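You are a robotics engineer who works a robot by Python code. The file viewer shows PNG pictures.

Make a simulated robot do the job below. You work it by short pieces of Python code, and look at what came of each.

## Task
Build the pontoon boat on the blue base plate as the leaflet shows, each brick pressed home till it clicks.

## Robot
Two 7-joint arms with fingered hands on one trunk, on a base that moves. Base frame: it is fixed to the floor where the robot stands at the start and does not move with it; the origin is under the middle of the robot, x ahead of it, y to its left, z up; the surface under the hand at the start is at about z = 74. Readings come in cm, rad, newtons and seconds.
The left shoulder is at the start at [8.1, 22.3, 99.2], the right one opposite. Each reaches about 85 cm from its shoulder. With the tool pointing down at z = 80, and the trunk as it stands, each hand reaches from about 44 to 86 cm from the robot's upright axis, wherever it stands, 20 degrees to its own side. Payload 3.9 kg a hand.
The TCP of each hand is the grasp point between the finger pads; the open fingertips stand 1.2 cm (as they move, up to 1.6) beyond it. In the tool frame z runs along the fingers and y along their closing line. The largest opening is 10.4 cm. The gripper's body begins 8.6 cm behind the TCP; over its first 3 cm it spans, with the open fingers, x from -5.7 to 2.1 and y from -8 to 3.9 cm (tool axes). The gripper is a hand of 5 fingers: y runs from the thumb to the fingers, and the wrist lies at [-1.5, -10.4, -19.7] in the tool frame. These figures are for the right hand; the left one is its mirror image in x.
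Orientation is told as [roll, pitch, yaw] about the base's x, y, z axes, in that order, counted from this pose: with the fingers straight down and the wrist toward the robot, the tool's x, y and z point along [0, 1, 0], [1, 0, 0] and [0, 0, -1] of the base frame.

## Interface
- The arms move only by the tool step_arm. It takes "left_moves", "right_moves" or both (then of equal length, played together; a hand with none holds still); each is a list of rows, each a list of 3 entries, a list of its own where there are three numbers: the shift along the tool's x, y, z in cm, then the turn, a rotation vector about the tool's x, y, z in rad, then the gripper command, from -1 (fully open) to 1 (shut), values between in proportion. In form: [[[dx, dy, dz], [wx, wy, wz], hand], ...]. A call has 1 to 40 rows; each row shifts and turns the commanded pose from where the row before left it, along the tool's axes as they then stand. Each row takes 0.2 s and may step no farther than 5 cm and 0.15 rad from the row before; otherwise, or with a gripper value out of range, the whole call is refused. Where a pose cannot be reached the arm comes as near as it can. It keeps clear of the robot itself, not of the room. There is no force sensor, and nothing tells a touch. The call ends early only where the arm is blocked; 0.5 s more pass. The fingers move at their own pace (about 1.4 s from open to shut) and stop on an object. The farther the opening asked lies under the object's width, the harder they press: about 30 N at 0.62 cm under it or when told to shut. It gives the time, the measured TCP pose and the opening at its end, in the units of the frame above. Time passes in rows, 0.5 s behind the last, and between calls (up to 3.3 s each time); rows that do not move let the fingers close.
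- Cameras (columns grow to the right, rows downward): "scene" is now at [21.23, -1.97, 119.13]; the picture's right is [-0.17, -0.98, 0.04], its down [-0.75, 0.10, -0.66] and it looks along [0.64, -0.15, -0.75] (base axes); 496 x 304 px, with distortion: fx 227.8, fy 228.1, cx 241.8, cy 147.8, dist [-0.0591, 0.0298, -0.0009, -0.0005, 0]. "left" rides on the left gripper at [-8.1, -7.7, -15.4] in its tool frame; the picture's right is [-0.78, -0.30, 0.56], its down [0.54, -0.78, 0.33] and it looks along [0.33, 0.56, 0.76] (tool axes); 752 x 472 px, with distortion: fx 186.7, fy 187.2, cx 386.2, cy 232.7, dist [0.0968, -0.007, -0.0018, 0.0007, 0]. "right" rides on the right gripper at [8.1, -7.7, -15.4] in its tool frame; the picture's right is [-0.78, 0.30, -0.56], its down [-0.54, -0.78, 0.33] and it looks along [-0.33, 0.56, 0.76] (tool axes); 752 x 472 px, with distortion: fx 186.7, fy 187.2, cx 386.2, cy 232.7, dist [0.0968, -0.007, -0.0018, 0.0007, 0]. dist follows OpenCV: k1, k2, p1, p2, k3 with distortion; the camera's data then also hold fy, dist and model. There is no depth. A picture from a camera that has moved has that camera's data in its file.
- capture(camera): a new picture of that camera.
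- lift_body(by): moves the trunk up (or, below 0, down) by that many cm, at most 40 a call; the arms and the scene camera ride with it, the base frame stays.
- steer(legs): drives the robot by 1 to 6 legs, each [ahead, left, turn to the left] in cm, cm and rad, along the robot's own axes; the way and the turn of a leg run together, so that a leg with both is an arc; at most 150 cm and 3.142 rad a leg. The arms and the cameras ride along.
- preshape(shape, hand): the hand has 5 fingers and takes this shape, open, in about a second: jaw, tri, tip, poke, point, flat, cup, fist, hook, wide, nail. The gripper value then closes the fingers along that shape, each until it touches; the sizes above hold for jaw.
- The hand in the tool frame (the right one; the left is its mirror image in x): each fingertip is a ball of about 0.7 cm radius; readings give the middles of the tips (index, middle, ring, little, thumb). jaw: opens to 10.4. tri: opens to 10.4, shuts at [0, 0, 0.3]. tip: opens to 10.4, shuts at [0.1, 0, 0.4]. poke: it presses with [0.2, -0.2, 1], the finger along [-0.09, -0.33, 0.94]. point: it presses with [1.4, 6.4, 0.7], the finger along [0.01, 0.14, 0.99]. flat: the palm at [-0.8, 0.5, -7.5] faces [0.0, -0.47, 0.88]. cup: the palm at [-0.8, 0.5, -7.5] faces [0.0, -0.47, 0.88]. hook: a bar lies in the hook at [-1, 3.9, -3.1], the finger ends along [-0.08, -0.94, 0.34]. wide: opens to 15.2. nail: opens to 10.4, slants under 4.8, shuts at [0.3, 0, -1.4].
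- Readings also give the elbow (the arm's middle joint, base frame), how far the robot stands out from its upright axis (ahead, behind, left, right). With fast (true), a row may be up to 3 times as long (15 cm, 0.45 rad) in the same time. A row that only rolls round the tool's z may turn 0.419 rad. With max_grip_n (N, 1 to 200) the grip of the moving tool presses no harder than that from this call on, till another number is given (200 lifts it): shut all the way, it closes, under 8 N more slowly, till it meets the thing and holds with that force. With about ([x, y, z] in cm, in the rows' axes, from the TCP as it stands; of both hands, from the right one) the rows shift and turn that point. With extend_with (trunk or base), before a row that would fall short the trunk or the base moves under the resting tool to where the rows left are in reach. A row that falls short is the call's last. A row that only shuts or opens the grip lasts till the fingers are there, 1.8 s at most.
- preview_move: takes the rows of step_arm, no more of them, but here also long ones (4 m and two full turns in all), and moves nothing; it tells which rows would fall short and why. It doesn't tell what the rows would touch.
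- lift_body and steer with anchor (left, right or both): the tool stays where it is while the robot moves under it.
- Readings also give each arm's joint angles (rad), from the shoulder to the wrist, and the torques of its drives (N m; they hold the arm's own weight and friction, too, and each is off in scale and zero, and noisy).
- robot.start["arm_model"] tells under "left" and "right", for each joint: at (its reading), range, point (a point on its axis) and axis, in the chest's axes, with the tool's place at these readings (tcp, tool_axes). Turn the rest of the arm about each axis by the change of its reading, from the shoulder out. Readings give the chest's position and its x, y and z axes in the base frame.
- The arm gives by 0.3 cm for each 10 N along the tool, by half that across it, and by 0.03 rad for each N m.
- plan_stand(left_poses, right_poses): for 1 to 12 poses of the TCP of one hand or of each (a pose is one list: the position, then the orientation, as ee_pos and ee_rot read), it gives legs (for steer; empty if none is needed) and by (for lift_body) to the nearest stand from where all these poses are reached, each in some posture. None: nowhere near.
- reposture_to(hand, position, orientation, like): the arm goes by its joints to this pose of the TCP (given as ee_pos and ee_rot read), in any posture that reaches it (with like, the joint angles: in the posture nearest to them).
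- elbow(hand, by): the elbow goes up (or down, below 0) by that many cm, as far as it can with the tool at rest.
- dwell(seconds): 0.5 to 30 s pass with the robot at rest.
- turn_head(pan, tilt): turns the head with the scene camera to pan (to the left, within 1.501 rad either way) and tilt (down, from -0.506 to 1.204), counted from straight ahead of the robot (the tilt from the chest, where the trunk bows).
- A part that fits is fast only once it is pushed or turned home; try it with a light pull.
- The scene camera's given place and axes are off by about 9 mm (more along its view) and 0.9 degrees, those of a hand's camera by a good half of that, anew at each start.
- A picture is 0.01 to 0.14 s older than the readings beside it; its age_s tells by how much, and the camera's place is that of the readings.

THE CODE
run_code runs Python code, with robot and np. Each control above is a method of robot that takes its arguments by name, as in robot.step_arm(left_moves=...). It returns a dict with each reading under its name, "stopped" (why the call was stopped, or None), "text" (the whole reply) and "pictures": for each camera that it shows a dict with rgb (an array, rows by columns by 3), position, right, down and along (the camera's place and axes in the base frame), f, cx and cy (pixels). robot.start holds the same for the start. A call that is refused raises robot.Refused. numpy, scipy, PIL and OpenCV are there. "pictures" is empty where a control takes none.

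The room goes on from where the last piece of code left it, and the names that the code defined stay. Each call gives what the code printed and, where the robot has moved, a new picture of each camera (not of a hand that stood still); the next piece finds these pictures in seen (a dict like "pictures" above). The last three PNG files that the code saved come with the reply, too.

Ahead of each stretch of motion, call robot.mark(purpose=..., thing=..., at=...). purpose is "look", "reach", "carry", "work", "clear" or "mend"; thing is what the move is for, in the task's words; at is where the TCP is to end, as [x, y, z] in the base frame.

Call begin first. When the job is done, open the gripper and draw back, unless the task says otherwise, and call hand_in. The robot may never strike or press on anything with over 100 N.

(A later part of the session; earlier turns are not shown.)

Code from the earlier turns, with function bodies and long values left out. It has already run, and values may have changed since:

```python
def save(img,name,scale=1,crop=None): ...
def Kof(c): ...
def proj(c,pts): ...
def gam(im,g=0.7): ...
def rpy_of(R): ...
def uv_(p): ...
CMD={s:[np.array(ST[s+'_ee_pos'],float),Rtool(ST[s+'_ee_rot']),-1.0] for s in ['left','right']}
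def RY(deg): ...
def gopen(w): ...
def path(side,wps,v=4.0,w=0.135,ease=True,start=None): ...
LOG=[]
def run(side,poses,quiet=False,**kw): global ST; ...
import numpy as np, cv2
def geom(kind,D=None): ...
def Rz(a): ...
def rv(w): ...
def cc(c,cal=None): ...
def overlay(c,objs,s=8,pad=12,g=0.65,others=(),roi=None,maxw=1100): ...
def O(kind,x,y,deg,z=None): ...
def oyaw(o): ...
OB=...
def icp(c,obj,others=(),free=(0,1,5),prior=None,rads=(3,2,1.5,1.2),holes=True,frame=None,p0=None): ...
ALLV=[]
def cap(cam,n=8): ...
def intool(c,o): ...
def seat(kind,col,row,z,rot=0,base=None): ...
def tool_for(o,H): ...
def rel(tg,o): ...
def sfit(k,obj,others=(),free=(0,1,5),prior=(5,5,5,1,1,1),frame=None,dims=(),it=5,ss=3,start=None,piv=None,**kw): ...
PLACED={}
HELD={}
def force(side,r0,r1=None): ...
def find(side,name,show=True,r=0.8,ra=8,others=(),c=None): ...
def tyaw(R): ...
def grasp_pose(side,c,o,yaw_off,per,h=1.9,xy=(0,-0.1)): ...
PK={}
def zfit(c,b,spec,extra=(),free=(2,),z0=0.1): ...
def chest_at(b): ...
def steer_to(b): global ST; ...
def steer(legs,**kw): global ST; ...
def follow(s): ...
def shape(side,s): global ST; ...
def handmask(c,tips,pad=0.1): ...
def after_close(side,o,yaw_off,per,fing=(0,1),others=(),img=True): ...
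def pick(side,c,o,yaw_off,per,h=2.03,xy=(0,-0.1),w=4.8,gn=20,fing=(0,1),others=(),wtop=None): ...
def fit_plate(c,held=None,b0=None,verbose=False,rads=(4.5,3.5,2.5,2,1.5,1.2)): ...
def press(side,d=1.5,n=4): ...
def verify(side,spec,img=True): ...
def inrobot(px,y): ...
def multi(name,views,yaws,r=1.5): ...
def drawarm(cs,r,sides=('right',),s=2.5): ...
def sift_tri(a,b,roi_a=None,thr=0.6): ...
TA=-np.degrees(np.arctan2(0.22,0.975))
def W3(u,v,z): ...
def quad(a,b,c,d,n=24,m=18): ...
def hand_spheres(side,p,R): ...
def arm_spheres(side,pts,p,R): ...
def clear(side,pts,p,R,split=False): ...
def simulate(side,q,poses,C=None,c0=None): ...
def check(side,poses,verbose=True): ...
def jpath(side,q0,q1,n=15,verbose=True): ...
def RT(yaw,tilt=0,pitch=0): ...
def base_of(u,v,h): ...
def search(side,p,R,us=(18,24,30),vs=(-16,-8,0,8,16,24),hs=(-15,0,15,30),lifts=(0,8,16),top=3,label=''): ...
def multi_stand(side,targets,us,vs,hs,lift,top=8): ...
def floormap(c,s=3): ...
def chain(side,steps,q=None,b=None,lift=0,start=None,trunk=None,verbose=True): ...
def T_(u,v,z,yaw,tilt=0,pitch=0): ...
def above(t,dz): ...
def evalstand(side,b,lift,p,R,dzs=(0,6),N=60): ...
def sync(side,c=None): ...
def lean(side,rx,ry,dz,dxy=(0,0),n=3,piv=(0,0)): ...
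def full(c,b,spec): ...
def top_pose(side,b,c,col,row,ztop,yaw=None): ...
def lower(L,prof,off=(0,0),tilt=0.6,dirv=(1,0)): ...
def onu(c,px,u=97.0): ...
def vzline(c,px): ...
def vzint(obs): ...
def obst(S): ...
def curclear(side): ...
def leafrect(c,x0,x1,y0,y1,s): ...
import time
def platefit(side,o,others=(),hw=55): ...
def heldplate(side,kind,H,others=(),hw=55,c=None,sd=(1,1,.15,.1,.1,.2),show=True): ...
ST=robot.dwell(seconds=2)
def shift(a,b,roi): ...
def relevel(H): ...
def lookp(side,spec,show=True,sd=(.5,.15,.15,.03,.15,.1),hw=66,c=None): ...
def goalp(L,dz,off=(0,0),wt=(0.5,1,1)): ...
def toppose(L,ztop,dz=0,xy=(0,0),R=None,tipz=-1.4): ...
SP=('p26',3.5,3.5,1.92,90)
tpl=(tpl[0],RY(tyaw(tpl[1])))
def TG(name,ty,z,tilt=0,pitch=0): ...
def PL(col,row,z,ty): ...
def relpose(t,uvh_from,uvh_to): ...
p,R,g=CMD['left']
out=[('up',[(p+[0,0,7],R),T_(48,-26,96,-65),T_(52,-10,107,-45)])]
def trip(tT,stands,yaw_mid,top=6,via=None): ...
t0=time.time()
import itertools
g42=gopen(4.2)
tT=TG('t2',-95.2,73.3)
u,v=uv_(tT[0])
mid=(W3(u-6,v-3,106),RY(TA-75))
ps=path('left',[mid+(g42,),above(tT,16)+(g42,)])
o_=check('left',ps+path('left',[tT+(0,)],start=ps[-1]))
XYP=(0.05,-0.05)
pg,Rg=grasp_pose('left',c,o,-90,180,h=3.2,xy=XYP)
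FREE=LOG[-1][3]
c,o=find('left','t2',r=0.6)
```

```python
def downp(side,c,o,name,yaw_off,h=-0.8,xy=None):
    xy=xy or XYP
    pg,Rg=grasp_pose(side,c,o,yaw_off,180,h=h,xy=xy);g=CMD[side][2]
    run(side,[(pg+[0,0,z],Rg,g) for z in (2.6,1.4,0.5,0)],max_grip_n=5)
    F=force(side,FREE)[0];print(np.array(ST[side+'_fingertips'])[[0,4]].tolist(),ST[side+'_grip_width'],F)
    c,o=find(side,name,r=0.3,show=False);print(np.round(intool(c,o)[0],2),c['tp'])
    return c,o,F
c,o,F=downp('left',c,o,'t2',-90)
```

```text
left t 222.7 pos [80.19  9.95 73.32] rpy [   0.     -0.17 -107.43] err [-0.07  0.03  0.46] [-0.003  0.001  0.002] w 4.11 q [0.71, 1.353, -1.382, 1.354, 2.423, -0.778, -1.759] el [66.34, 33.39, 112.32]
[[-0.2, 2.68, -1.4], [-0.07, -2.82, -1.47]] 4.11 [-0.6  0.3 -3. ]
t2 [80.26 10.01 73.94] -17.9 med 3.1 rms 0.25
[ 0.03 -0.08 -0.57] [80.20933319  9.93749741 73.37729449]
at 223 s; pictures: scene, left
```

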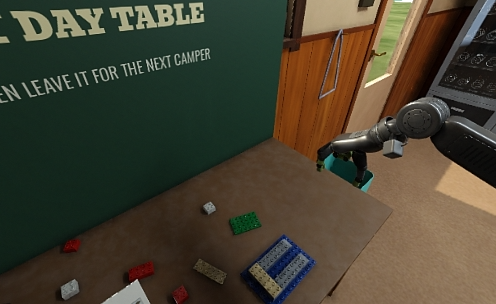

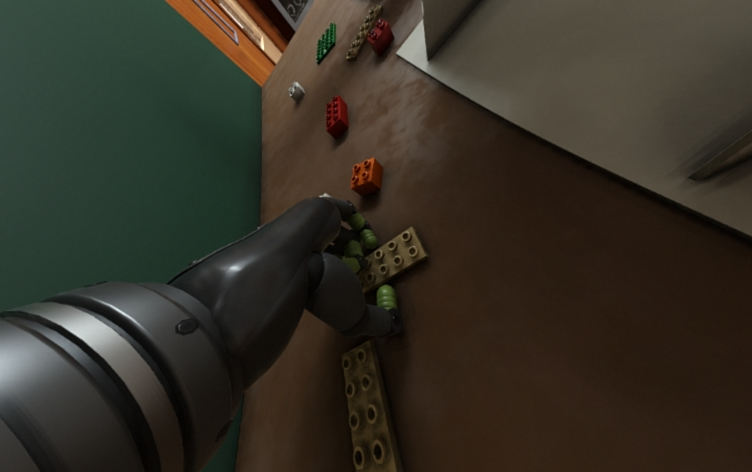

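```python
p,R,g=CMD['left'];p=p-[0,0,0.12];H0=intool(c,o)
run('left',[(p,R,g),(p,R,1.0)],max_grip_n=5)
print(np.array(ST['left_fingertips'])[[0,4]].tolist())
robot.mark(purpose='carry',thing='tan 2x6 plate',at=[float(x) for x in np.round(tpl[0],1)])
run('left',[(p+[0,0,z],R,1) for z in (0.6,1.4,2.2,3.0)],max_grip_n=5)
print(np.array(ST['left_fingertips'])[[0,4]].tolist())
c,o3,Hn=heldplate('left','p26',(H0[0]*[1,1,0]+[0,-0.05,-0.35],H0[1]))
```

```text
left t 223.6 pos [80.23  9.73 73.24] rpy [   0.     -0.23 -107.43] err [-0.03 -0.19  0.5 ] [-0.004  0.001  0.002] w 3.02 q [0.709, 1.349, -1.381, 1.351, 2.426, -0.78, -1.763] el [66.6, 33.58, 112.26]
[[-0.23, 1.98, -1.4], [-0.19, -2.34, -1.48]]
left t 224.9 pos [80.26  9.97 76.1 ] rpy [ 0.0000e+00 -6.0000e-02 -1.0743e+02] err [-0.    0.05  0.36] [-0.001  0.     0.002] w 2.57 q [0.738, 1.412, -1.363, 1.428, 2.381, -0.799, -1.691] el [66.33, 34.68, 113.76]
[[-0.24, 2.02, -1.29], [-0.27, -2.23, -1.48]]
in hand [ 0.07 -0.12 -0.32] normal(tool) [-6.3 -1. ] long axis [ 0.994  0.001 -0.111] [80.31  9.99 76.46] med 3.2 tips in plate [[-0.2, -2.16, 0.96], [-0.21, 2.09, 1.22]]
at 225 s; pictures: scene, left, held.png
```

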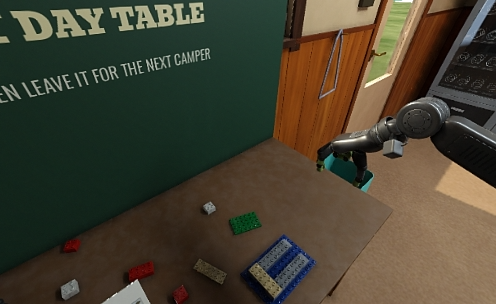

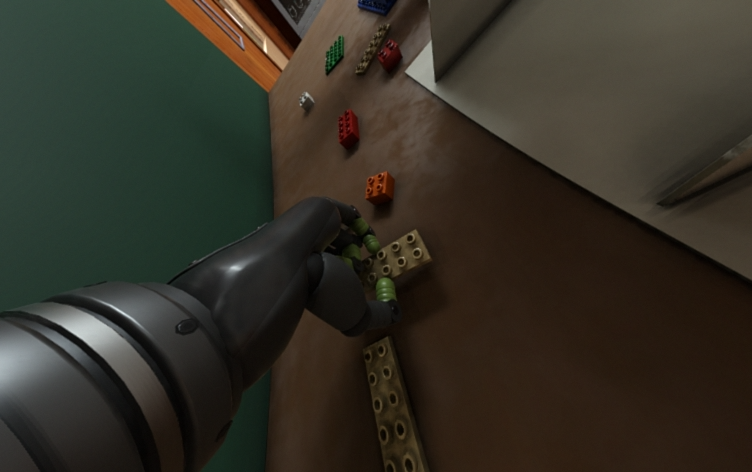

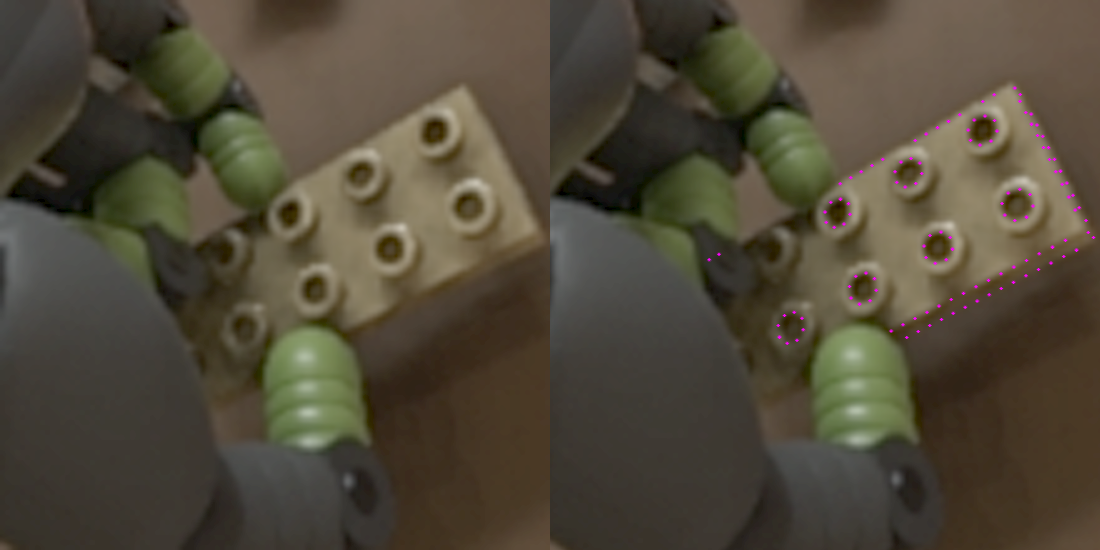

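```python
HELD['left']=Hn;PK['left']=dict(H=Hn,tips=c['tips'],c=c,kind='p26',fing=[0]);HL=relevel(Hn)
tp=tool_for(seat(*SP),HL);tp=(tp[0],RY(tyaw(tp[1])))
cur=(CMD['left'][0],CMD['left'][1])
hi=T_(72,14,106,-80)
steps=[('up',[above(cur,14),T_(73,22,102,-86),hi]),('base',(-1,-24,-12)),('down',[T_(50,-20,96,-75),above(tp,7),above(tp,2.5)])]
print(chain('left',steps))
```

```text
up 11 arm 8.0 hand 10.0 err 0.000 margin 0.44/0.44 [ 1.11  1.51 -0.83  2.07  1.86 -1.19 -0.32] elz 119
base (-1, -24, -12) clear 4.3 tcp uv [42. -0.] 106 yaw -62
down 13 arm 8.8 hand 10.6 err 0.000 margin 0.46/0.91 [ 0.93  0.51 -1.18  1.41  1.38 -0.97 -0.67] elz 101
([np.float64(4.3086265818553535), np.float64(10.043056150370841), np.float64(2.8711936183805064e-07), np.float64(0.4409829795650033)], array([ 0.92923028,  0.51019355, -1.17656013,  1.41407428,  1.38384191,
       -0.97082412, -0.66821149]))
at 225 s; pictures: none, as the robot has not moved
```

```python
hi=T_(73,14,107.5,-80)
ok=run('left',path('left',[(p_,R_,1.0) for p_,R_ in [above(cur,14),T_(74,22,102,-86),hi]],v=3.5),max_grip_n=5)
assert ok and ST['left_grip_width']>2.2
steer([steer_to(base_of(-1,-24,-12))]);sync('left')
c,o3,Hn=heldplate('left','p26',Hn,show=False);HELD['left']=Hn
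b,S=fit_plate(c,o3);print(np.round(b[1],2),oyaw(b))
tp=tool_for(seat(*SP),Hn);print(np.round(np.degrees(rpy_of(tp[1])),1))
tl=tool_for(seat(*SP),relevel(Hn));ang=np.degrees(Hn[1][0,2]);Rl=RT(tyaw(tl[1]),ang)
print(ang,np.round(np.degrees(rpy_of(Rl)),1))
ps=path('left',[(p_,R_,1.0) for p_,R_ in [T_(48,-20,96,-75),(tp[0]+[0,0,7],Rl),(tp[0]+[0,0,2.8],Rl)]],v=3.5,w=0.11)
o_=check('left',ps)
```

```text
left t 228.6 pos [ 74.34  -2.46 107.6 ] rpy [ -0.17   0.   -92.65] err [ 0.01 -0.05  0.1 ] [0.    0.003 0.001] w 2.57 q [1.201, 1.485, -0.892, 2.016, 1.88, -1.232, -0.347] el [66.38, 35.36, 119.04]
steer stopped: None base [ -6.45 -22.98] -24.6 uv [ -1.2 -23.8]
left t 231.5 pos [ 41.72  -8.89 107.68] rpy [-6.000e-02  0.000e+00 -7.443e+01] err [0.21 0.15 0.18] [-0.     0.001  0.002] w 2.57 q [1.201, 1.485, -0.89, 2.016, 1.88, -1.232, -0.346] el [22.15, 24.33, 118.91]
right t 231.5 pos [ 21.76 -73.89 101.95] rpy [-0.11 -0.06 13.41] err [-0.04  0.18  1.64] [ 0.003  0.001 -0.002] w 7.51 q [1.08, 1.278, -0.878, 1.791, 1.607, -1.157, -0.229] el [-17.45, -76.27, 114.9]
in hand [ 0.08 -0.1  -0.29] normal(tool) [-10.2  -0.4] long axis [ 0.984  0.006 -0.178] [ 41.88  -8.85 107.94] med 5.7 tips in plate [[-0.13, -2.13, 1.03], [-0.15, 2.12, 1.25]]
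  plate fit rms 0.40 [0.013 0.157 0.145 0.002 0.    0.003]
[ 39.41 -41.14  74.1 ] -101.700119799316
[ -10.3    0.4 -101.5]
-10.212725281675963 [ -10.2    0.  -101.5]
clear arm 7.7 hand 11.5 | end arm 7.7 hand 13.4 | ikerr 0.000 margin 0.50 q end [ 0.98  0.44 -1.19  1.23  1.59 -1.07 -0.75] elbow z 102
at 231 s; pictures: scene, right, left
```

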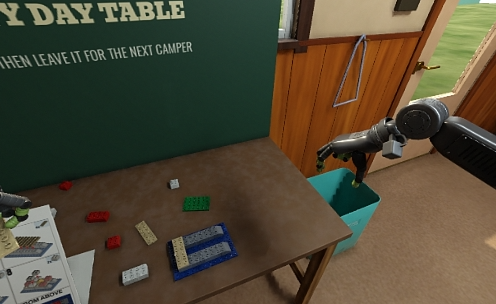

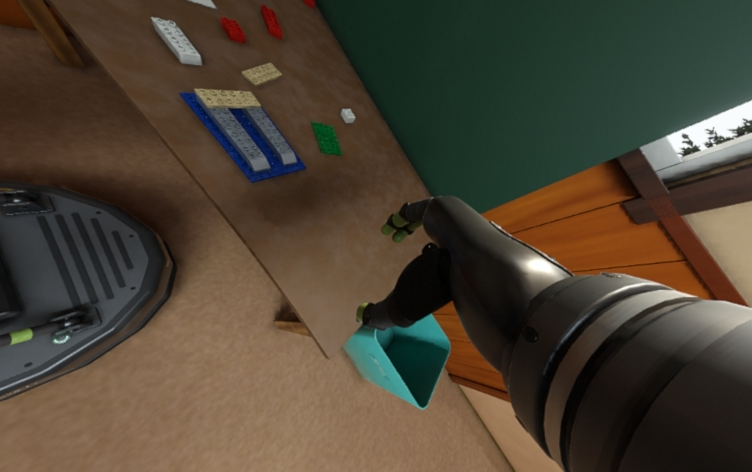

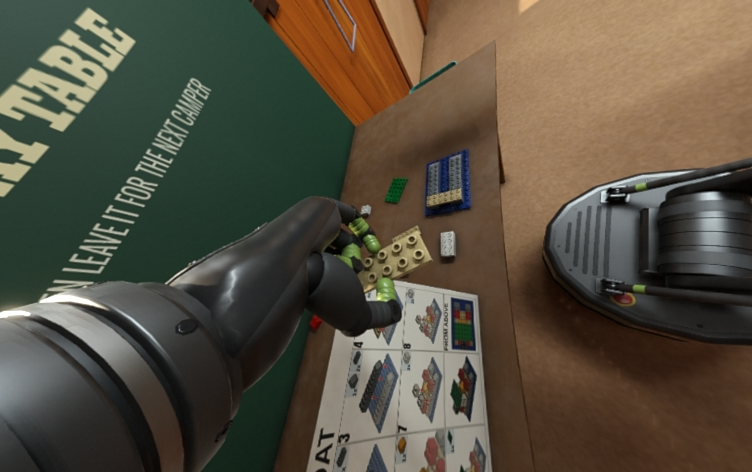

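```python
Rl=RT(tyaw(tl[1]),-12.5)
ps=path('left',[(p_,R_,1.0) for p_,R_ in [T_(48,-20,96,-75,-4),(tp[0]+[0,0,7],Rl),(tp[0]+[0,0,2.2]+OB['base'][2]@[0.2,0,0],Rl)]],v=3.5,w=0.11)
check('left',ps);run('left',ps,max_grip_n=5)
L=lookp('left',SP)
```

```text
clear arm 7.5 hand 11.5 | end arm 7.5 hand 13.5 | ikerr 0.000 margin 0.50 q end [ 0.98  0.41 -1.19  1.16  1.63 -1.09 -0.78] elbow z 102
left t 235.6 pos [ 39.85 -38.48  78.83] rpy [-1.2490e+01  6.0000e-02 -1.0118e+02] err [-0.02 -0.05  0.38] [ 0.001 -0.     0.006] w 2.57 q [0.977, 0.422, -1.18, 1.176, 1.621, -1.094, -0.777] el [32.74, -3.17, 102.01]
offset [0.173 0.005 2.665] deg [-2.5  -0.13 -0.4 ] los [0.48 0.32] | in hand [ 0.08 -0.11 -0.26] [-9.9 -0.1] med 6.3 icp [ 0.15 -0.04  2.76] | plate [ 39.37 -41.38  73.84] -101.75 4.0 | tips in plate [[-0.11, -2.14, 1.07], [-0.17, 2.11, 1.27]]
at 236 s; pictures: scene, left, look.png
```

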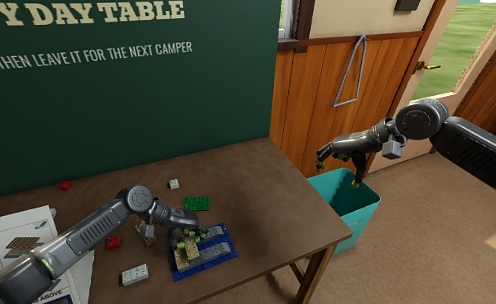

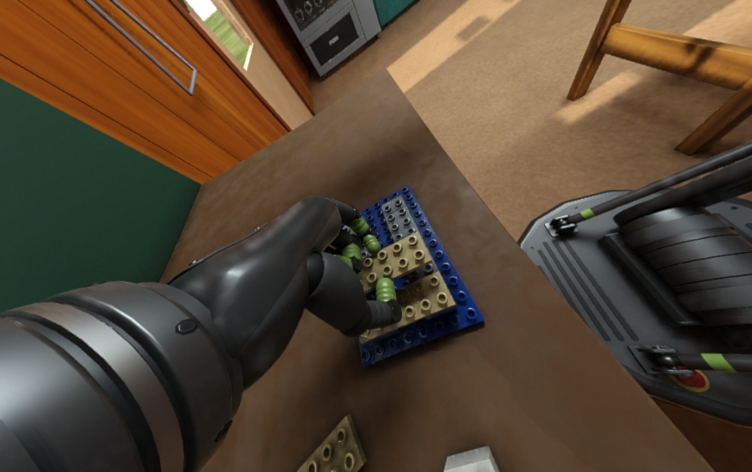

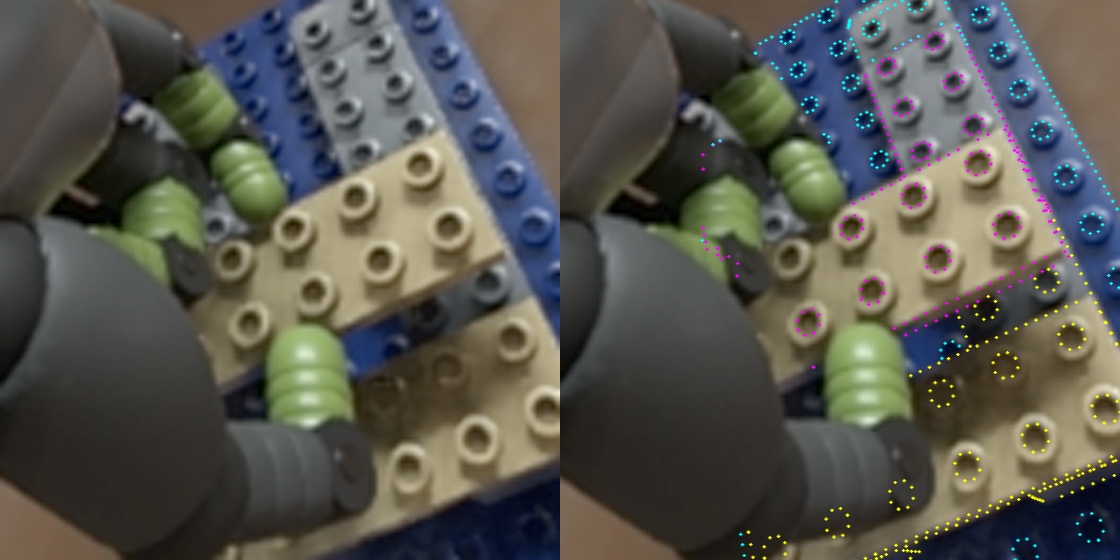

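```python
run('left',[goalp(L,z,off=(x,0))+(1.0,) for z,x in ((1.9,.15),(1.2,.12),(0.8,.1))],max_grip_n=5)
FREE=LOG[-1][3]
L=lookp('left',SP)
```

```text
left t 236.5 pos [ 39.87 -38.3   77.01] rpy [ -10.03    0.23 -101.18] err [-0.02  0.06  0.43] [ 0.002 -0.    -0.001] w 2.57 q [0.948, 0.426, -1.189, 1.182, 1.581, -1.042, -0.798] el [32.01, -2.73, 101.45]
  plate fit rms 0.35 [ 0.014  0.021 -0.211  0.002 -0.    -0.002]
  plate fit rms 0.35 [ 0.014  0.021 -0.21   0.002 -0.    -0.002]
offset [-0.006  0.048  0.862] deg [ 1.07 -0.03  0.04] los [0.49 0.37] | in hand [ 0.1  -0.12 -0.29] [-10.9  -0.1] med 5.4 icp [0.02 0.04 0.87] | plate [ 39.38 -41.36  73.75] -101.84 4.0 | tips in plate [[-0.12, -2.15, 1.05], [-0.15, 2.1, 1.25]]
at 236 s; pictures: scene, left, look.png
```

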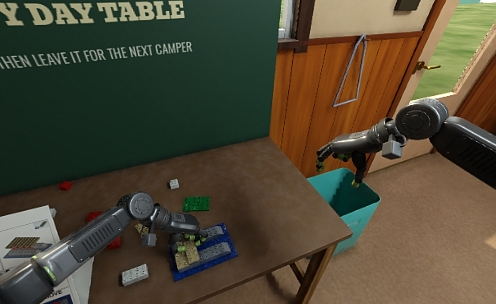

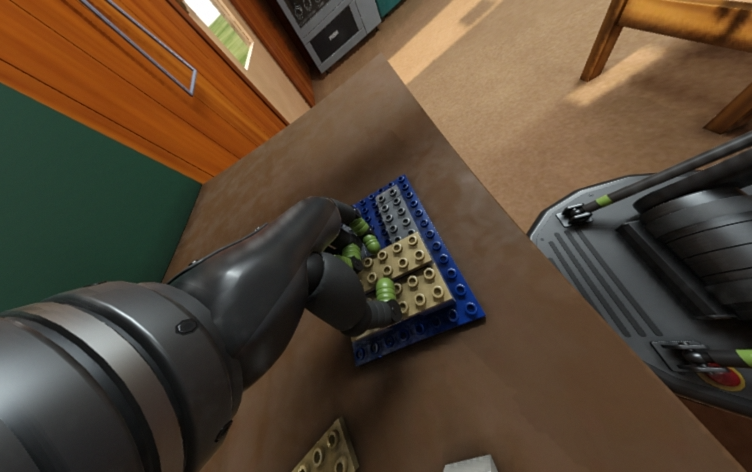

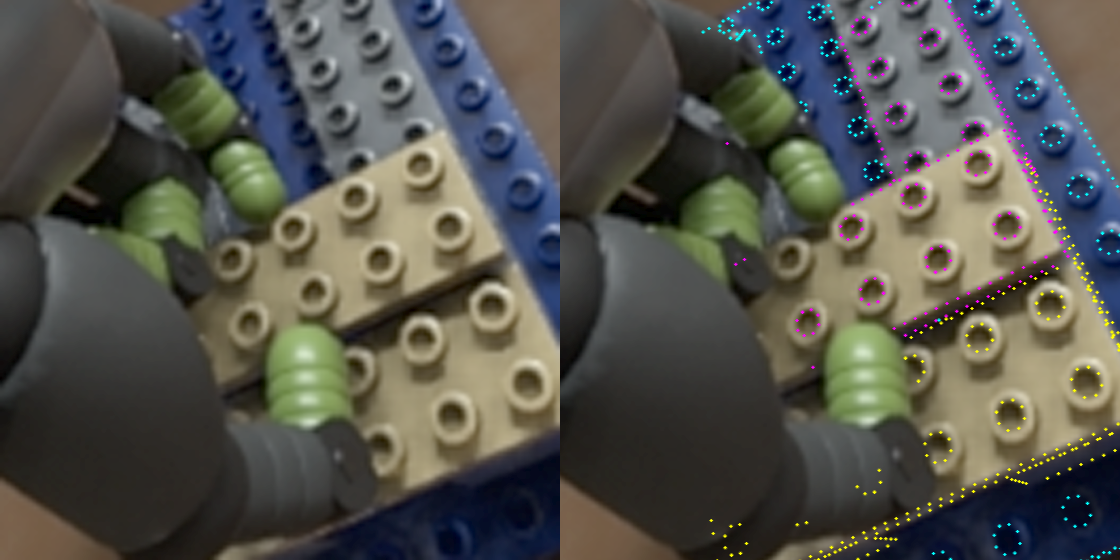

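```python
run('left',[goalp(L,z,off=(x,0),wt=(0.3,0.7,1))+(1.0,) for z,x in ((0.7,.07),(0.52,.06),(0.42,0.0),(0.25,0.0))],max_grip_n=5)
print(force('left',FREE)[0])
L=lookp('left',SP)
print(zfit(L['c'],L['b'],SP,z0=0.4),zfit(L['c'],L['b'],SP,free=(2,3,4),z0=0.4))
```

```text
left t 237.3 pos [ 40.09 -38.32  76.9 ] rpy [ -10.6     0.   -101.18] err [0.26 0.03 0.93] [-0.002 -0.002 -0.001] w 2.62 q [0.946, 0.415, -1.183, 1.155, 1.593, -1.049, -0.813] el [32.15, -3.36, 101.24]
[-0.7 -1.3 -7.5]
offset [0.114 0.082 0.677] deg [1.23 1.29 0.31] los [0.5  0.36] | in hand [ 0.1  -0.07 -0.3 ] [-11.8   1.4] med 5.3 icp [0.13 0.07 0.69] | plate [ 39.42 -41.37  73.78] -101.83 4.0 | tips in plate [[-0.08, -2.05, 1.12], [-0.15, 2.08, 1.16]]
(array([0.774]), np.float64(7.3)) (array([ 0.722, -0.012,  0.035]), np.float64(7.1))
at 237 s; pictures: scene, look.png
```

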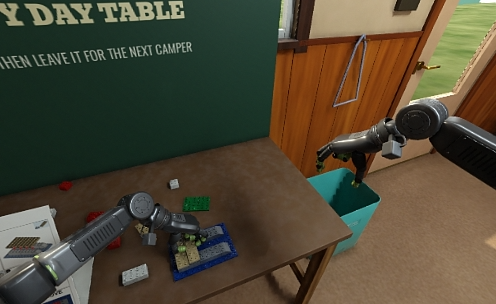

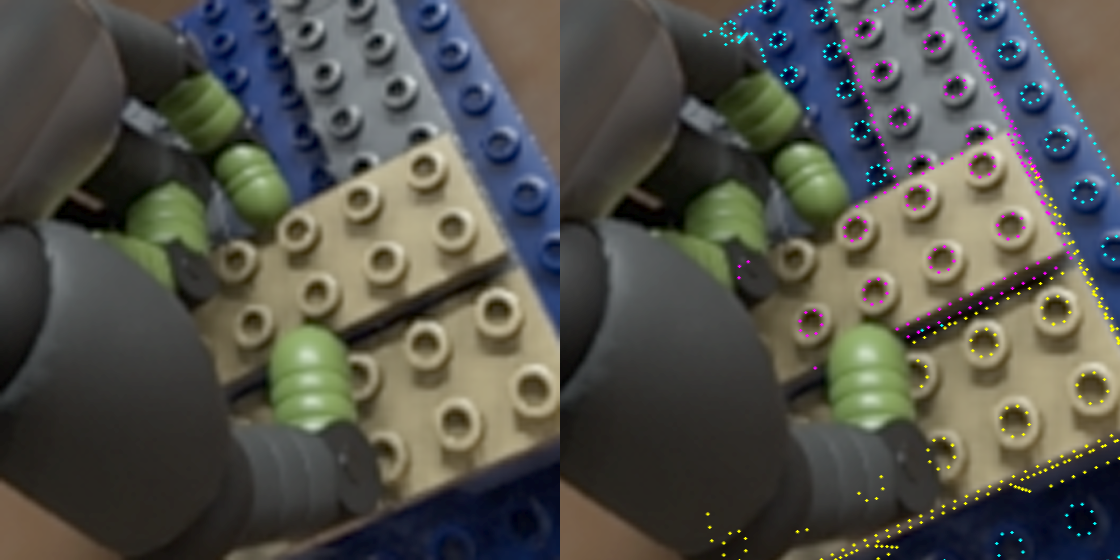

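```python
L0=[v['L'] for v in ALLV if 'L' in v][-2];print(L0['d'])
def goalr(L,dz,off=(0,0),roll=0,wt=(1,1,1)):
    """as goalp, with the plate rolled about the row axis (bow side down for roll>0)"""
    L2=dict(L);tg=L['tg'];Q=rv(L['b'][2][:,1]*np.radians(roll));L2['tg']=(tg[0],tg[1],Q@tg[2]);return goalp(L2,dz,off,wt)
run('left',[goalr(L0,0.68,(0.03,-0.02),2.5,wt=(1,0.7,1))+(1.0,),goalr(L0,0.58,(0.03,-0.02),5.5,wt=(1,0.7,1))+(1.0,)],max_grip_n=5)
print(force('left',FREE)[0])
L=lookp('left',SP)
```

```text
[-0.006  0.048  0.862]
left t 238.0 pos [ 39.89 -38.34  76.6 ] rpy [ -10.83    5.44 -101.3 ] err [0.09 0.07 0.32] [-0.003  0.003 -0.003] w 2.59 q [0.986, 0.384, -1.23, 1.141, 1.532, -1.091, -0.726] el [32.45, -4.49, 102.08]
[-0.1  0.7 -1.3]
offset [0.14  0.01  0.531] deg [-0.09  5.22 -0.67] los [0.38 0.34] | in hand [ 0.1  -0.13 -0.29] [-10.7  -0. ] med 5.4 icp [ 0.14 -0.01  0.57] | plate [ 39.38 -41.32  73.85] -101.72 4.2 | tips in plate [[-0.13, -2.13, 1.16], [-0.13, 2.07, 1.19]]
at 238 s; pictures: scene, left, look.png
```

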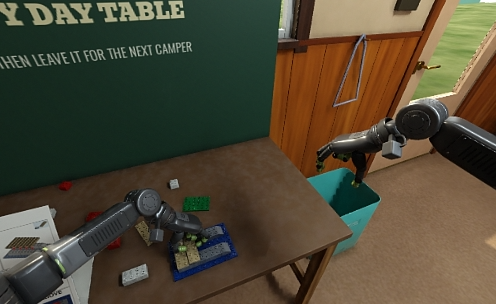

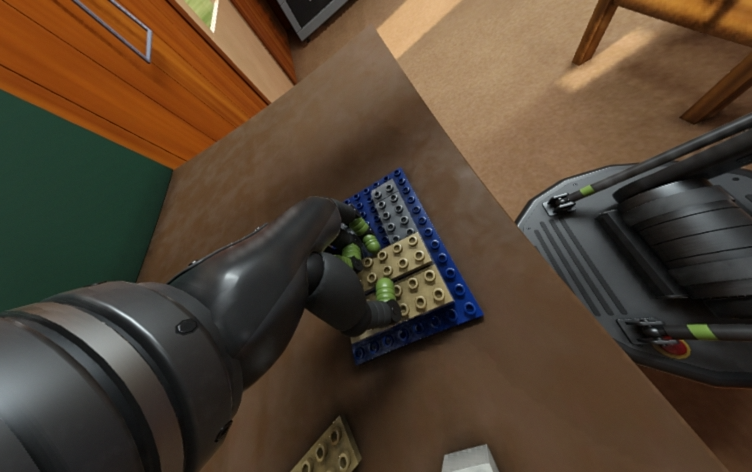

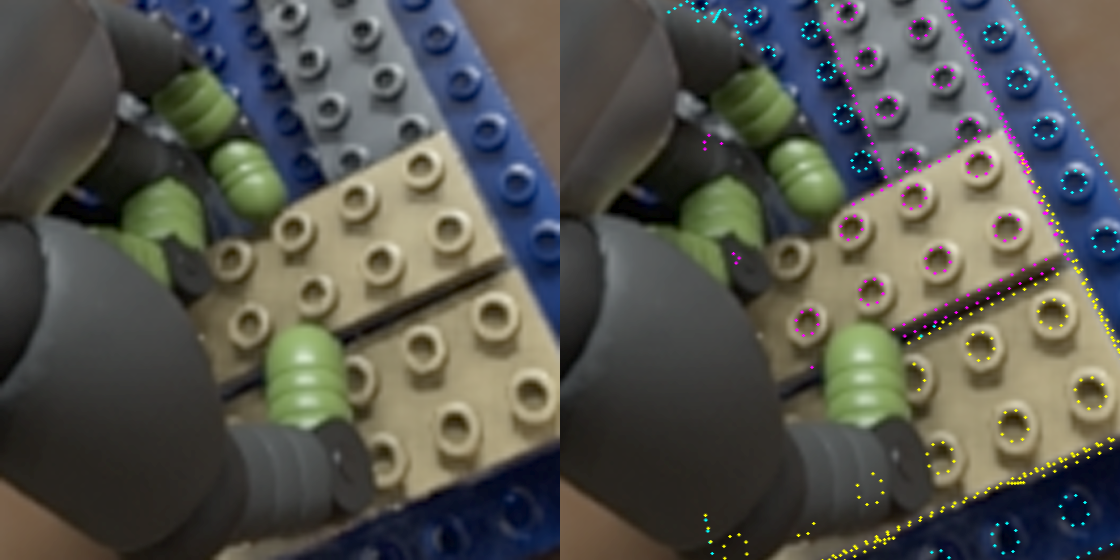

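```python
run('left',[goalr(L,0.55,(0.0,0.0),5.5,wt=(1,0.7,1))+(1.0,)],max_grip_n=5)
print(force('left',FREE)[0])
L=lookp('left',SP)
```

```text
left t 238.5 pos [ 39.8  -38.14  76.69] rpy [ -10.77    6.25 -100.78] err [-0.01  0.18  0.39] [ 0.006  0.002 -0.005] w 2.59 q [0.988, 0.387, -1.237, 1.155, 1.518, -1.089, -0.702] el [32.8, -4.59, 101.95]
[-0.1  0.4 -1.2]
offset [0.127 0.012 0.532] deg [-0.57  4.61 -0.32] los [0.36 0.34] | in hand [ 0.08 -0.17 -0.3 ] [-10.2  -1.4] med 5.7 icp [ 0.11 -0.02  0.63] | plate [ 39.31 -41.06  73.88] -101.34 4.3 | tips in plate [[-0.13, -2.2, 1.1], [-0.11, 2.0, 1.23]]
at 239 s; pictures: scene, look.png
```

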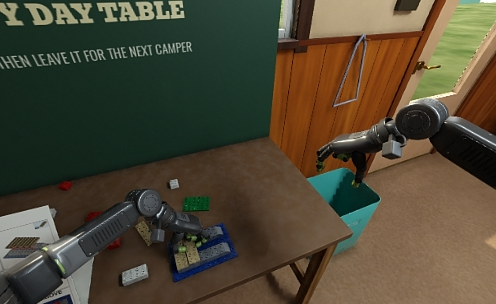

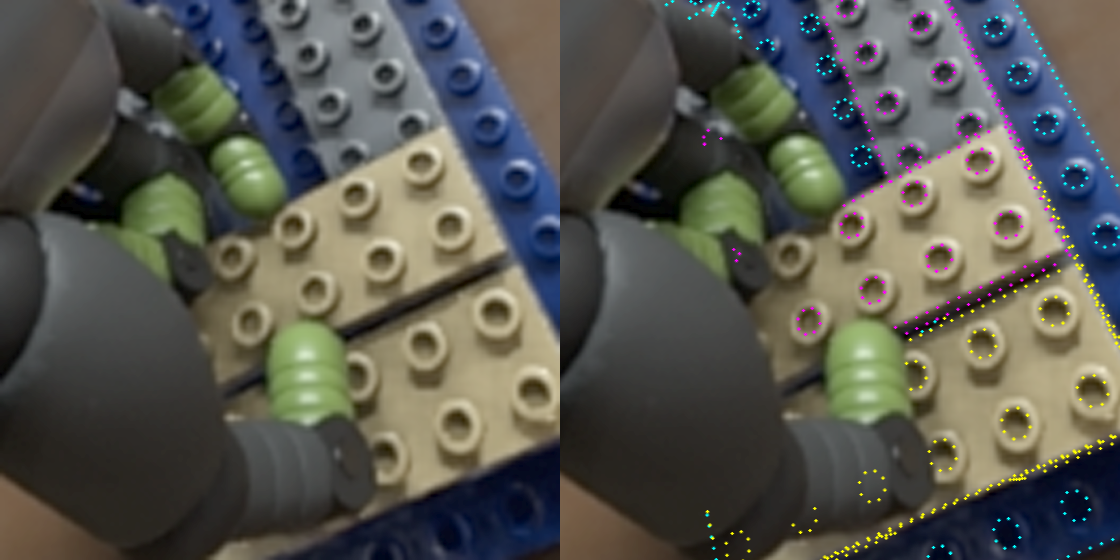

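```python
run('left',[goalr(L,0.72,(0.12,0.0),7,wt=(1,0.7,1))+(1.0,),goalr(L,0.70,(0.03,0.0),8,wt=(1,0.7,1))+(1.0,)],max_grip_n=5)
print(force('left',FREE)[0])
L=lookp('left',SP)
```

```text
left t 239.3 pos [ 39.84 -38.22  76.83] rpy [ -10.26    9.34 -100.32] err [0.03 0.09 0.38] [ 0.001  0.002 -0.004] w 2.56 q [1.014, 0.368, -1.264, 1.152, 1.478, -1.114, -0.642] el [32.58, -5.27, 102.6]
[ 0.6 -0.1  0.7]
offset [0.238 0.089 0.624] deg [1.11 6.24 0.59] los [0.29 0.34] | in hand [ 0.1  -0.16 -0.26] [-11.4  -2.9] med 5.3 icp [0.23 0.06 0.67] | plate [ 39.37 -41.15  73.91] -101.35 4.3 | tips in plate [[-0.24, -2.19, 1.0], [-0.08, 2.07, 1.32]]
at 239 s; pictures: scene, left, look.png
```

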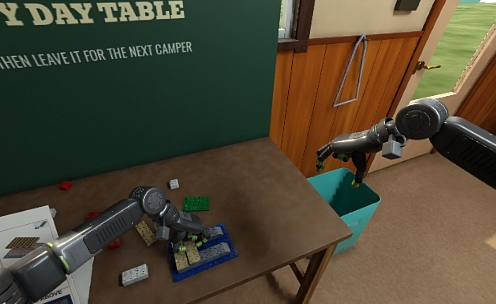

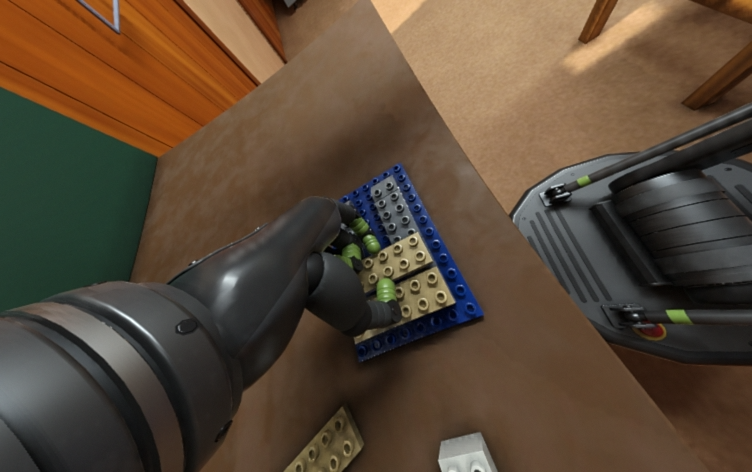

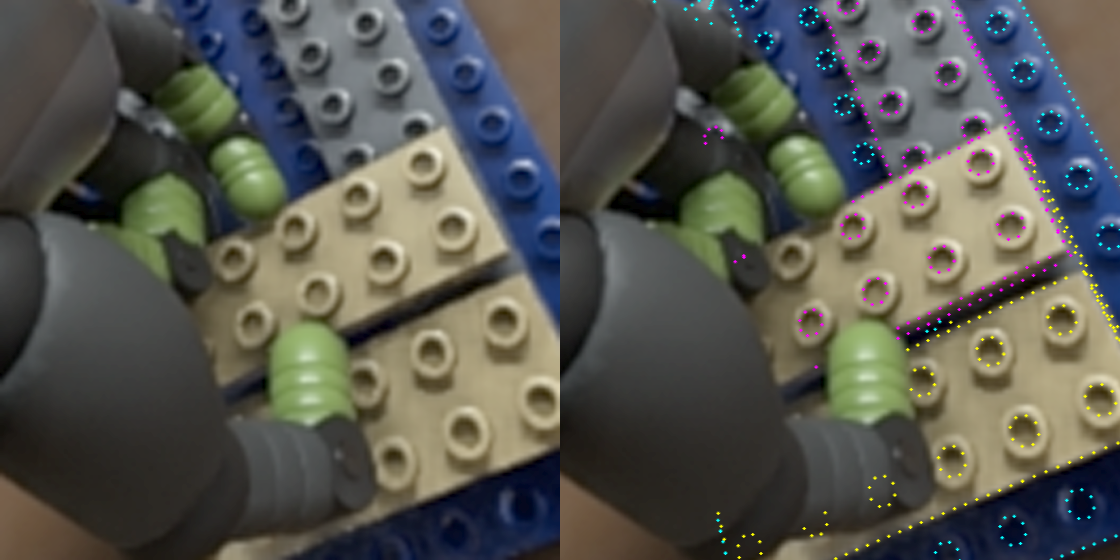

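```python
p,R,g=CMD['left'];B=L['b'][2]
run('left',[(p+B@[-0.2,-0.08,0.1],Rz(np.radians(-0.4))@R,1.0)],max_grip_n=5)
print(force('left',FREE)[0])
L=lookp('left',SP)
```

```text
left t 239.9 pos [ 39.85 -38.03  76.87] rpy [ -10.26    9.34 -100.32] err [0.08 0.07 0.32] [0.001 0.002 0.003] w 2.56 q [1.012, 0.379, -1.264, 1.168, 1.478, -1.114, -0.637] el [33.13, -4.99, 102.54]
[0.1 0.4 0.4]
offset [-0.056 -0.023  0.737] deg [1.12 5.96 0.36] los [0.29 0.34] | in hand [ 0.08 -0.16 -0.24] [-11.4  -3.2] med 5.5 icp [-0.07 -0.05  0.8 ] | plate [ 39.21 -41.08  73.83] -101.37 4.1 | tips in plate [[-0.21, -2.19, 1.01], [-0.07, 2.07, 1.34]]
at 240 s; pictures: scene, left, look.png
```

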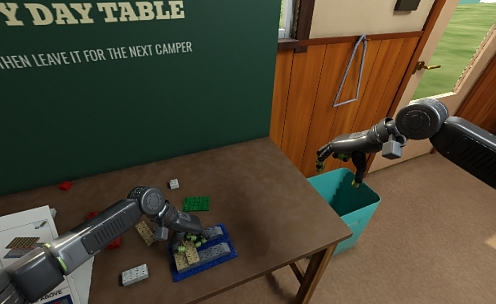

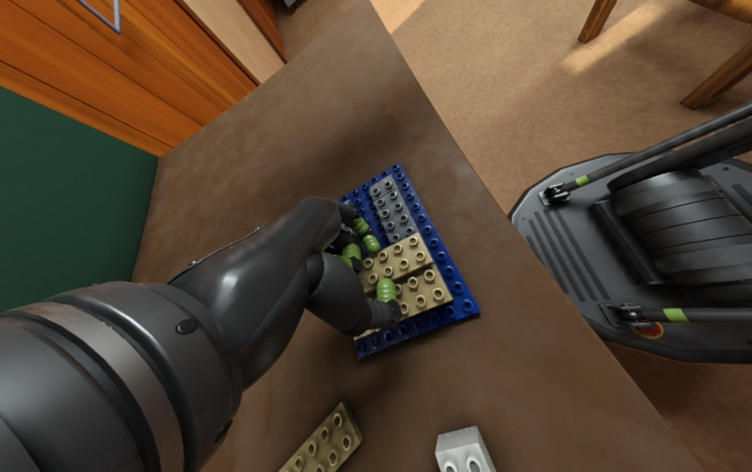

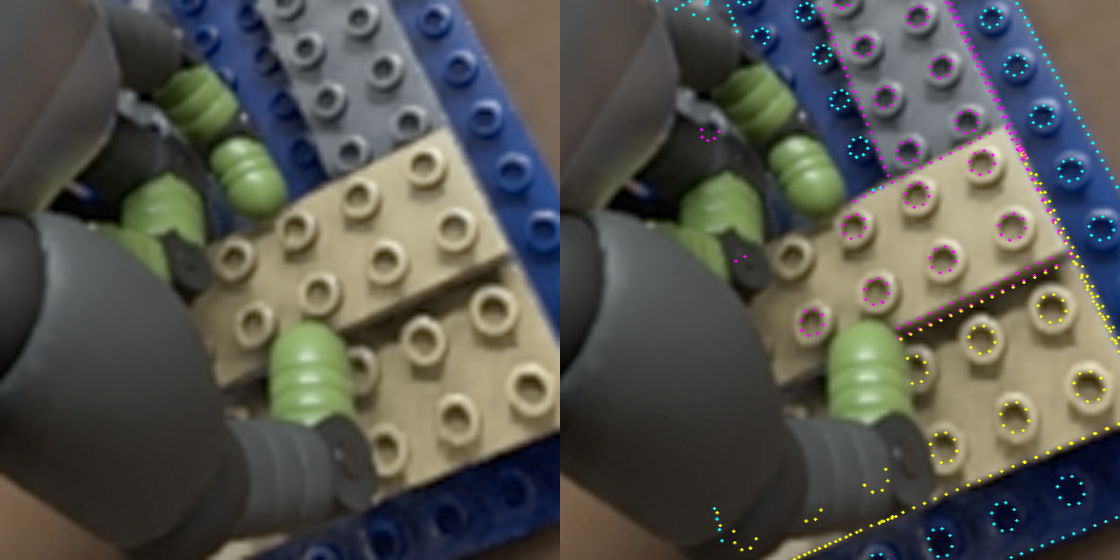

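```python
p,R,g=CMD['left'];B=L['b'][2]
run('left',[(p+B@[0.06,0.01,-0.15],R,1.0)],max_grip_n=5)
print(force('left',FREE)[0])
L=lookp('left',SP)
```

```text
left t 240.5 pos [ 39.77 -38.02  76.72] rpy [ -10.37    9.34 -100.32] err [0.01 0.14 0.32] [0.002 0.004 0.004] w 2.56 q [1.011, 0.374, -1.264, 1.159, 1.478, -1.114, -0.641] el [32.89, -5.29, 102.67]
[ 0.5 -0.6  0.1]
offset [ 0.032 -0.001  0.618] deg [0.5  6.38 0.53] los [0.29 0.34] | in hand [ 0.09 -0.16 -0.24] [-10.8  -2.8] med 5.5 icp [-0.   -0.03  0.74] | plate [ 39.32 -41.01  73.82] -101.39 4.2 | tips in plate [[-0.23, -2.19, 1.02], [-0.09, 2.07, 1.33]]
at 240 s; pictures: scene, look.png
```

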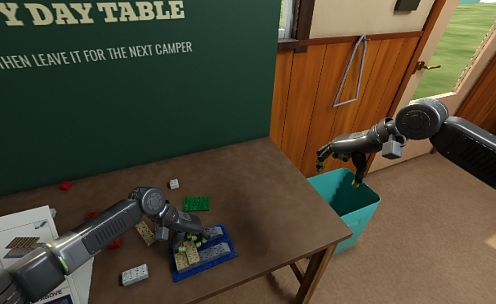

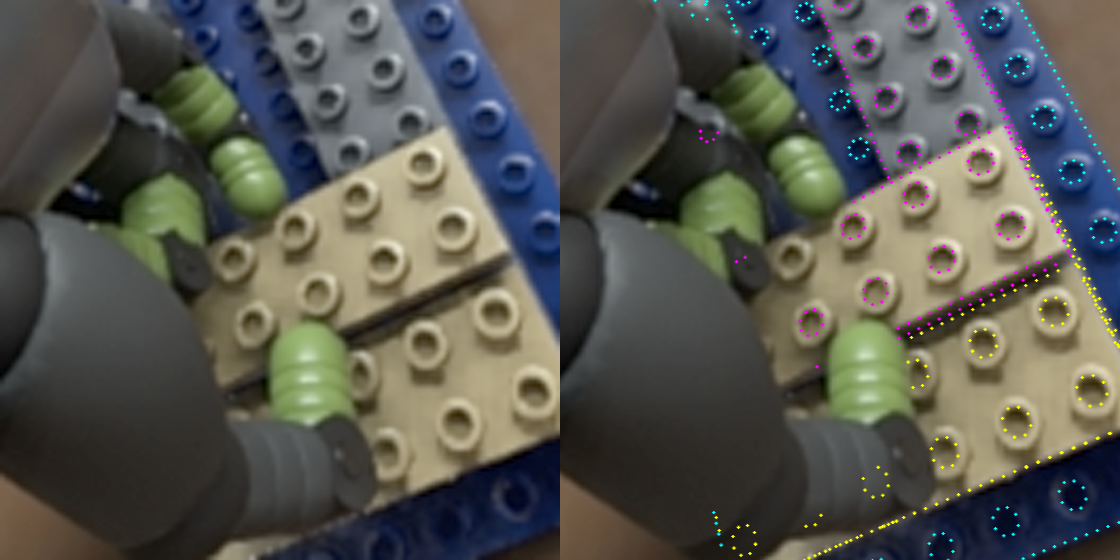

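```python
p,R,g=CMD['left']
run('left',[(p,R,gopen(3.5))],max_grip_n=5)
def seatfit(side,spec,z0=0.35,hw=60):
    c=cap(side);b,S=fit_plate(c,seat(*spec));OB['base']=O('base',b[1][0],b[1][1],oyaw(b));tg=seat(*spec,base=b);k=cc(c)
    oth=[b]+[seat(*v,base=b) for v in PLACED.values() if v!=spec];st=(tg[0],tg[1]+[0,0,z0],tg[2])
    o1,m=icp(k,st,(),free=range(6),prior=(.3,.3,.15,.08,.08,.08),frame=b[2],rads=(2.5,2,1.5))
    o,S=sfit(k,st,oth,free=range(6),prior=[.3,.3,.3,.1,.1,.1],frame=b[2],it=12,start=o1)
    d,a=rel(tg,o);g=geom(spec[0]);cor=np.array([[x,y,0] for x in(-g['a'],g['a']) for y in(-g['b'],g['b'])]);cw=(cor@o[2].T+o[1]-tg[1])@b[2];o_=np.lexsort((np.round(cw[:,1]),np.round(cw[:,0])))
    print('offset',d,'deg',a,'corner z (LN,LF,RN,RF)',np.round(cw[o_,2],2),'icp',rel(tg,o1)[0],'zfit',zfit(c,b,spec,z0=z0),'plate',np.round(b[1],2),round(oyaw(b),2))
    print('tips in seat',np.round((c['tp']+c['tips']@c['tR'].T-tg[1])@b[2],2)[[0,4]].tolist())
    u=proj(k,o[1]+[0,0,.5]);roi=(int(u[0]-hw),int(u[1]-hw),int(u[0]+hw),int(u[1]+hw))
    save(np.hstack([gam(cv2.resize(c['rgb'][roi[1]:roi[3],roi[0]:roi[2]],(560,560),interpolation=cv2.INTER_CUBIC),.7),cv2.resize(overlay(k,[o]+oth,roi=roi,s=280/hw,g=.7),(560,560))]),'look.png')
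    return dict(c=c,o=o,b=b,tg=tg,d=d,a=a,cmd=[np.copy(x) for x in CMD[side]],side=side,spec=spec)
L=seatfit('left',SP)
```

```text
left t 241.8 pos [ 39.79 -38.01  76.73] rpy [ -10.26    9.34 -100.32] err [0.03 0.15 0.33] [0.001 0.002 0.003] w 3.51 q [1.011, 0.375, -1.264, 1.159, 1.478, -1.114, -0.641] el [32.89, -5.29, 102.67]
offset [-0.005 -0.009  0.438] deg [ 0.09  4.15 -0.14] corner z (LN,LF,RN,RF) [0.55 0.56 0.32 0.33] icp [ 0.019 -0.034  0.396] zfit (array([0.502]), np.float64(6.7)) plate [ 39.32 -40.99  73.84] -101.36
tips in seat [[2.86, -0.06, 1.38], [-2.07, 0.01, 2.26]]
at 242 s; pictures: scene, left, look.png
```

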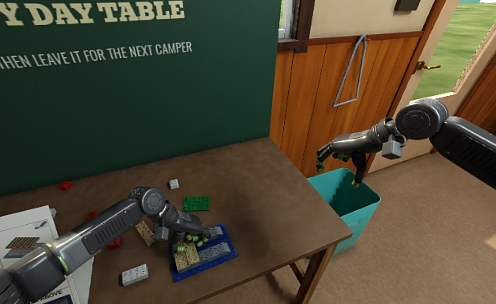

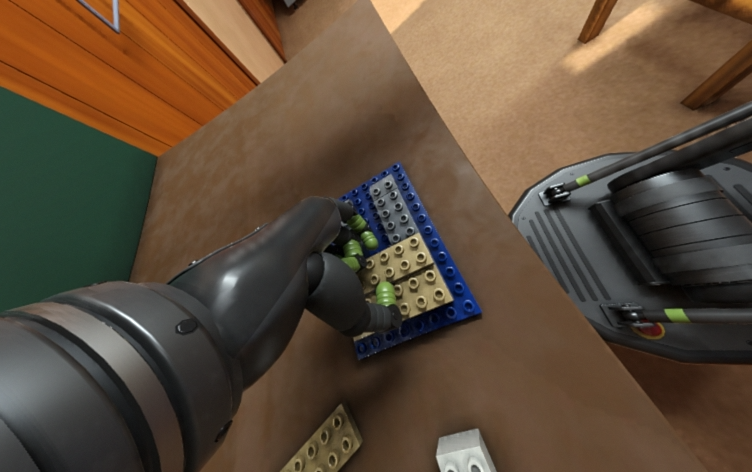

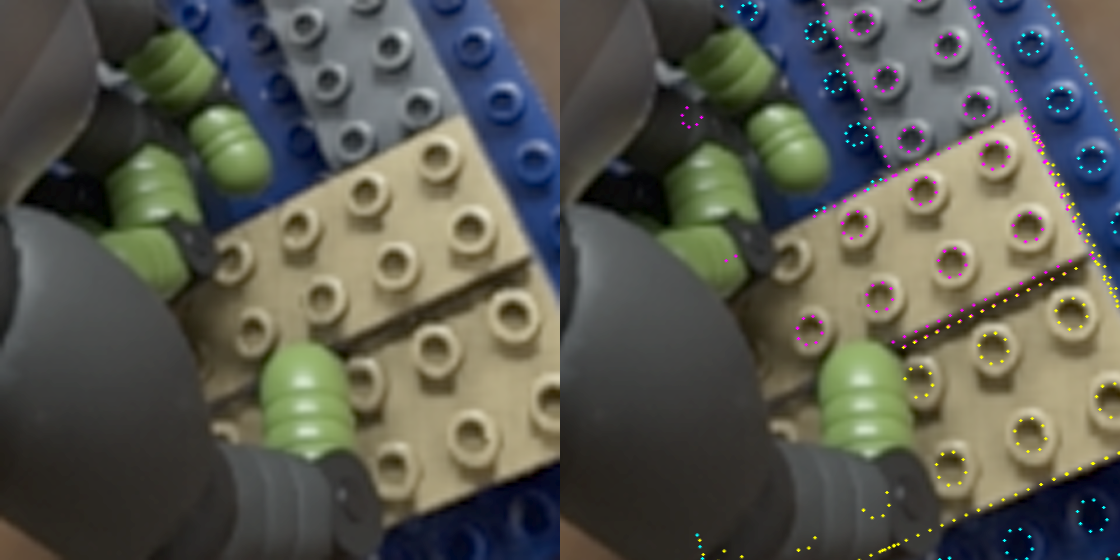

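```python
def toppose(L,ztop,xy=(0,0),R=None,tipz=-1.42,tx=-0.26,ty=-0.12):
    c=L['c'];tg=L['tg'];R=RY(tyaw(L['cmd'][1])) if R is None else R
    pt=tg[1]+L['b'][2]@np.array([xy[0],xy[1],ztop+1.42])-R@np.array([tx if L['side']=='left' else -tx,ty,tipz])
    return L['cmd'][0]+pt-c['tp'],R
p,R,g=CMD['left'];Rv=RY(oyaw(L['b']))
pt,_=toppose(L,0.64+0.45,xy=(-0.3,0),R=Rv);print(p,pt)
robot.mark(purpose='work',thing='tan 2x6 plate',at=[float(x) for x in np.round(pt,1)])
ps=path('left',[(p+[0,0,0.6],R,g),(pt+[0,0,0.9],Rv,g)],w=0.12)+[(pt+[0,0,0.9],Rv,1.0)]
run('left',ps,max_grip_n=20);FREE=LOG[-1][3]
L=seatfit('left',SP)
```

```text
[ 39.76378895 -38.15606441  76.40203282] [ 40.18524365 -37.90953901  77.13217601]
left t 245.0 pos [ 40.2 -37.8  78.4] rpy [-6.000e-02  1.700e-01 -1.013e+02] err [0.01 0.11 0.37] [0.003 0.    0.001] w 0.0 q [0.956, 0.524, -1.244, 1.401, 1.424, -0.915, -0.674] el [32.75, 0.16, 102.06]
offset [-0.026 -0.014  0.424] deg [ 0.01  4.27 -0.04] corner z (LN,LF,RN,RF) [0.54 0.54 0.31 0.31] icp [-0.063 -0.014  0.524] zfit (array([0.43]), np.float64(6.6)) plate [ 39.35 -41.18  73.86] -101.33
tips in seat [[0.31, -0.31, 3.33], [-0.96, 0.01, 3.39]]
at 245 s; pictures: scene, left, look.png
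```

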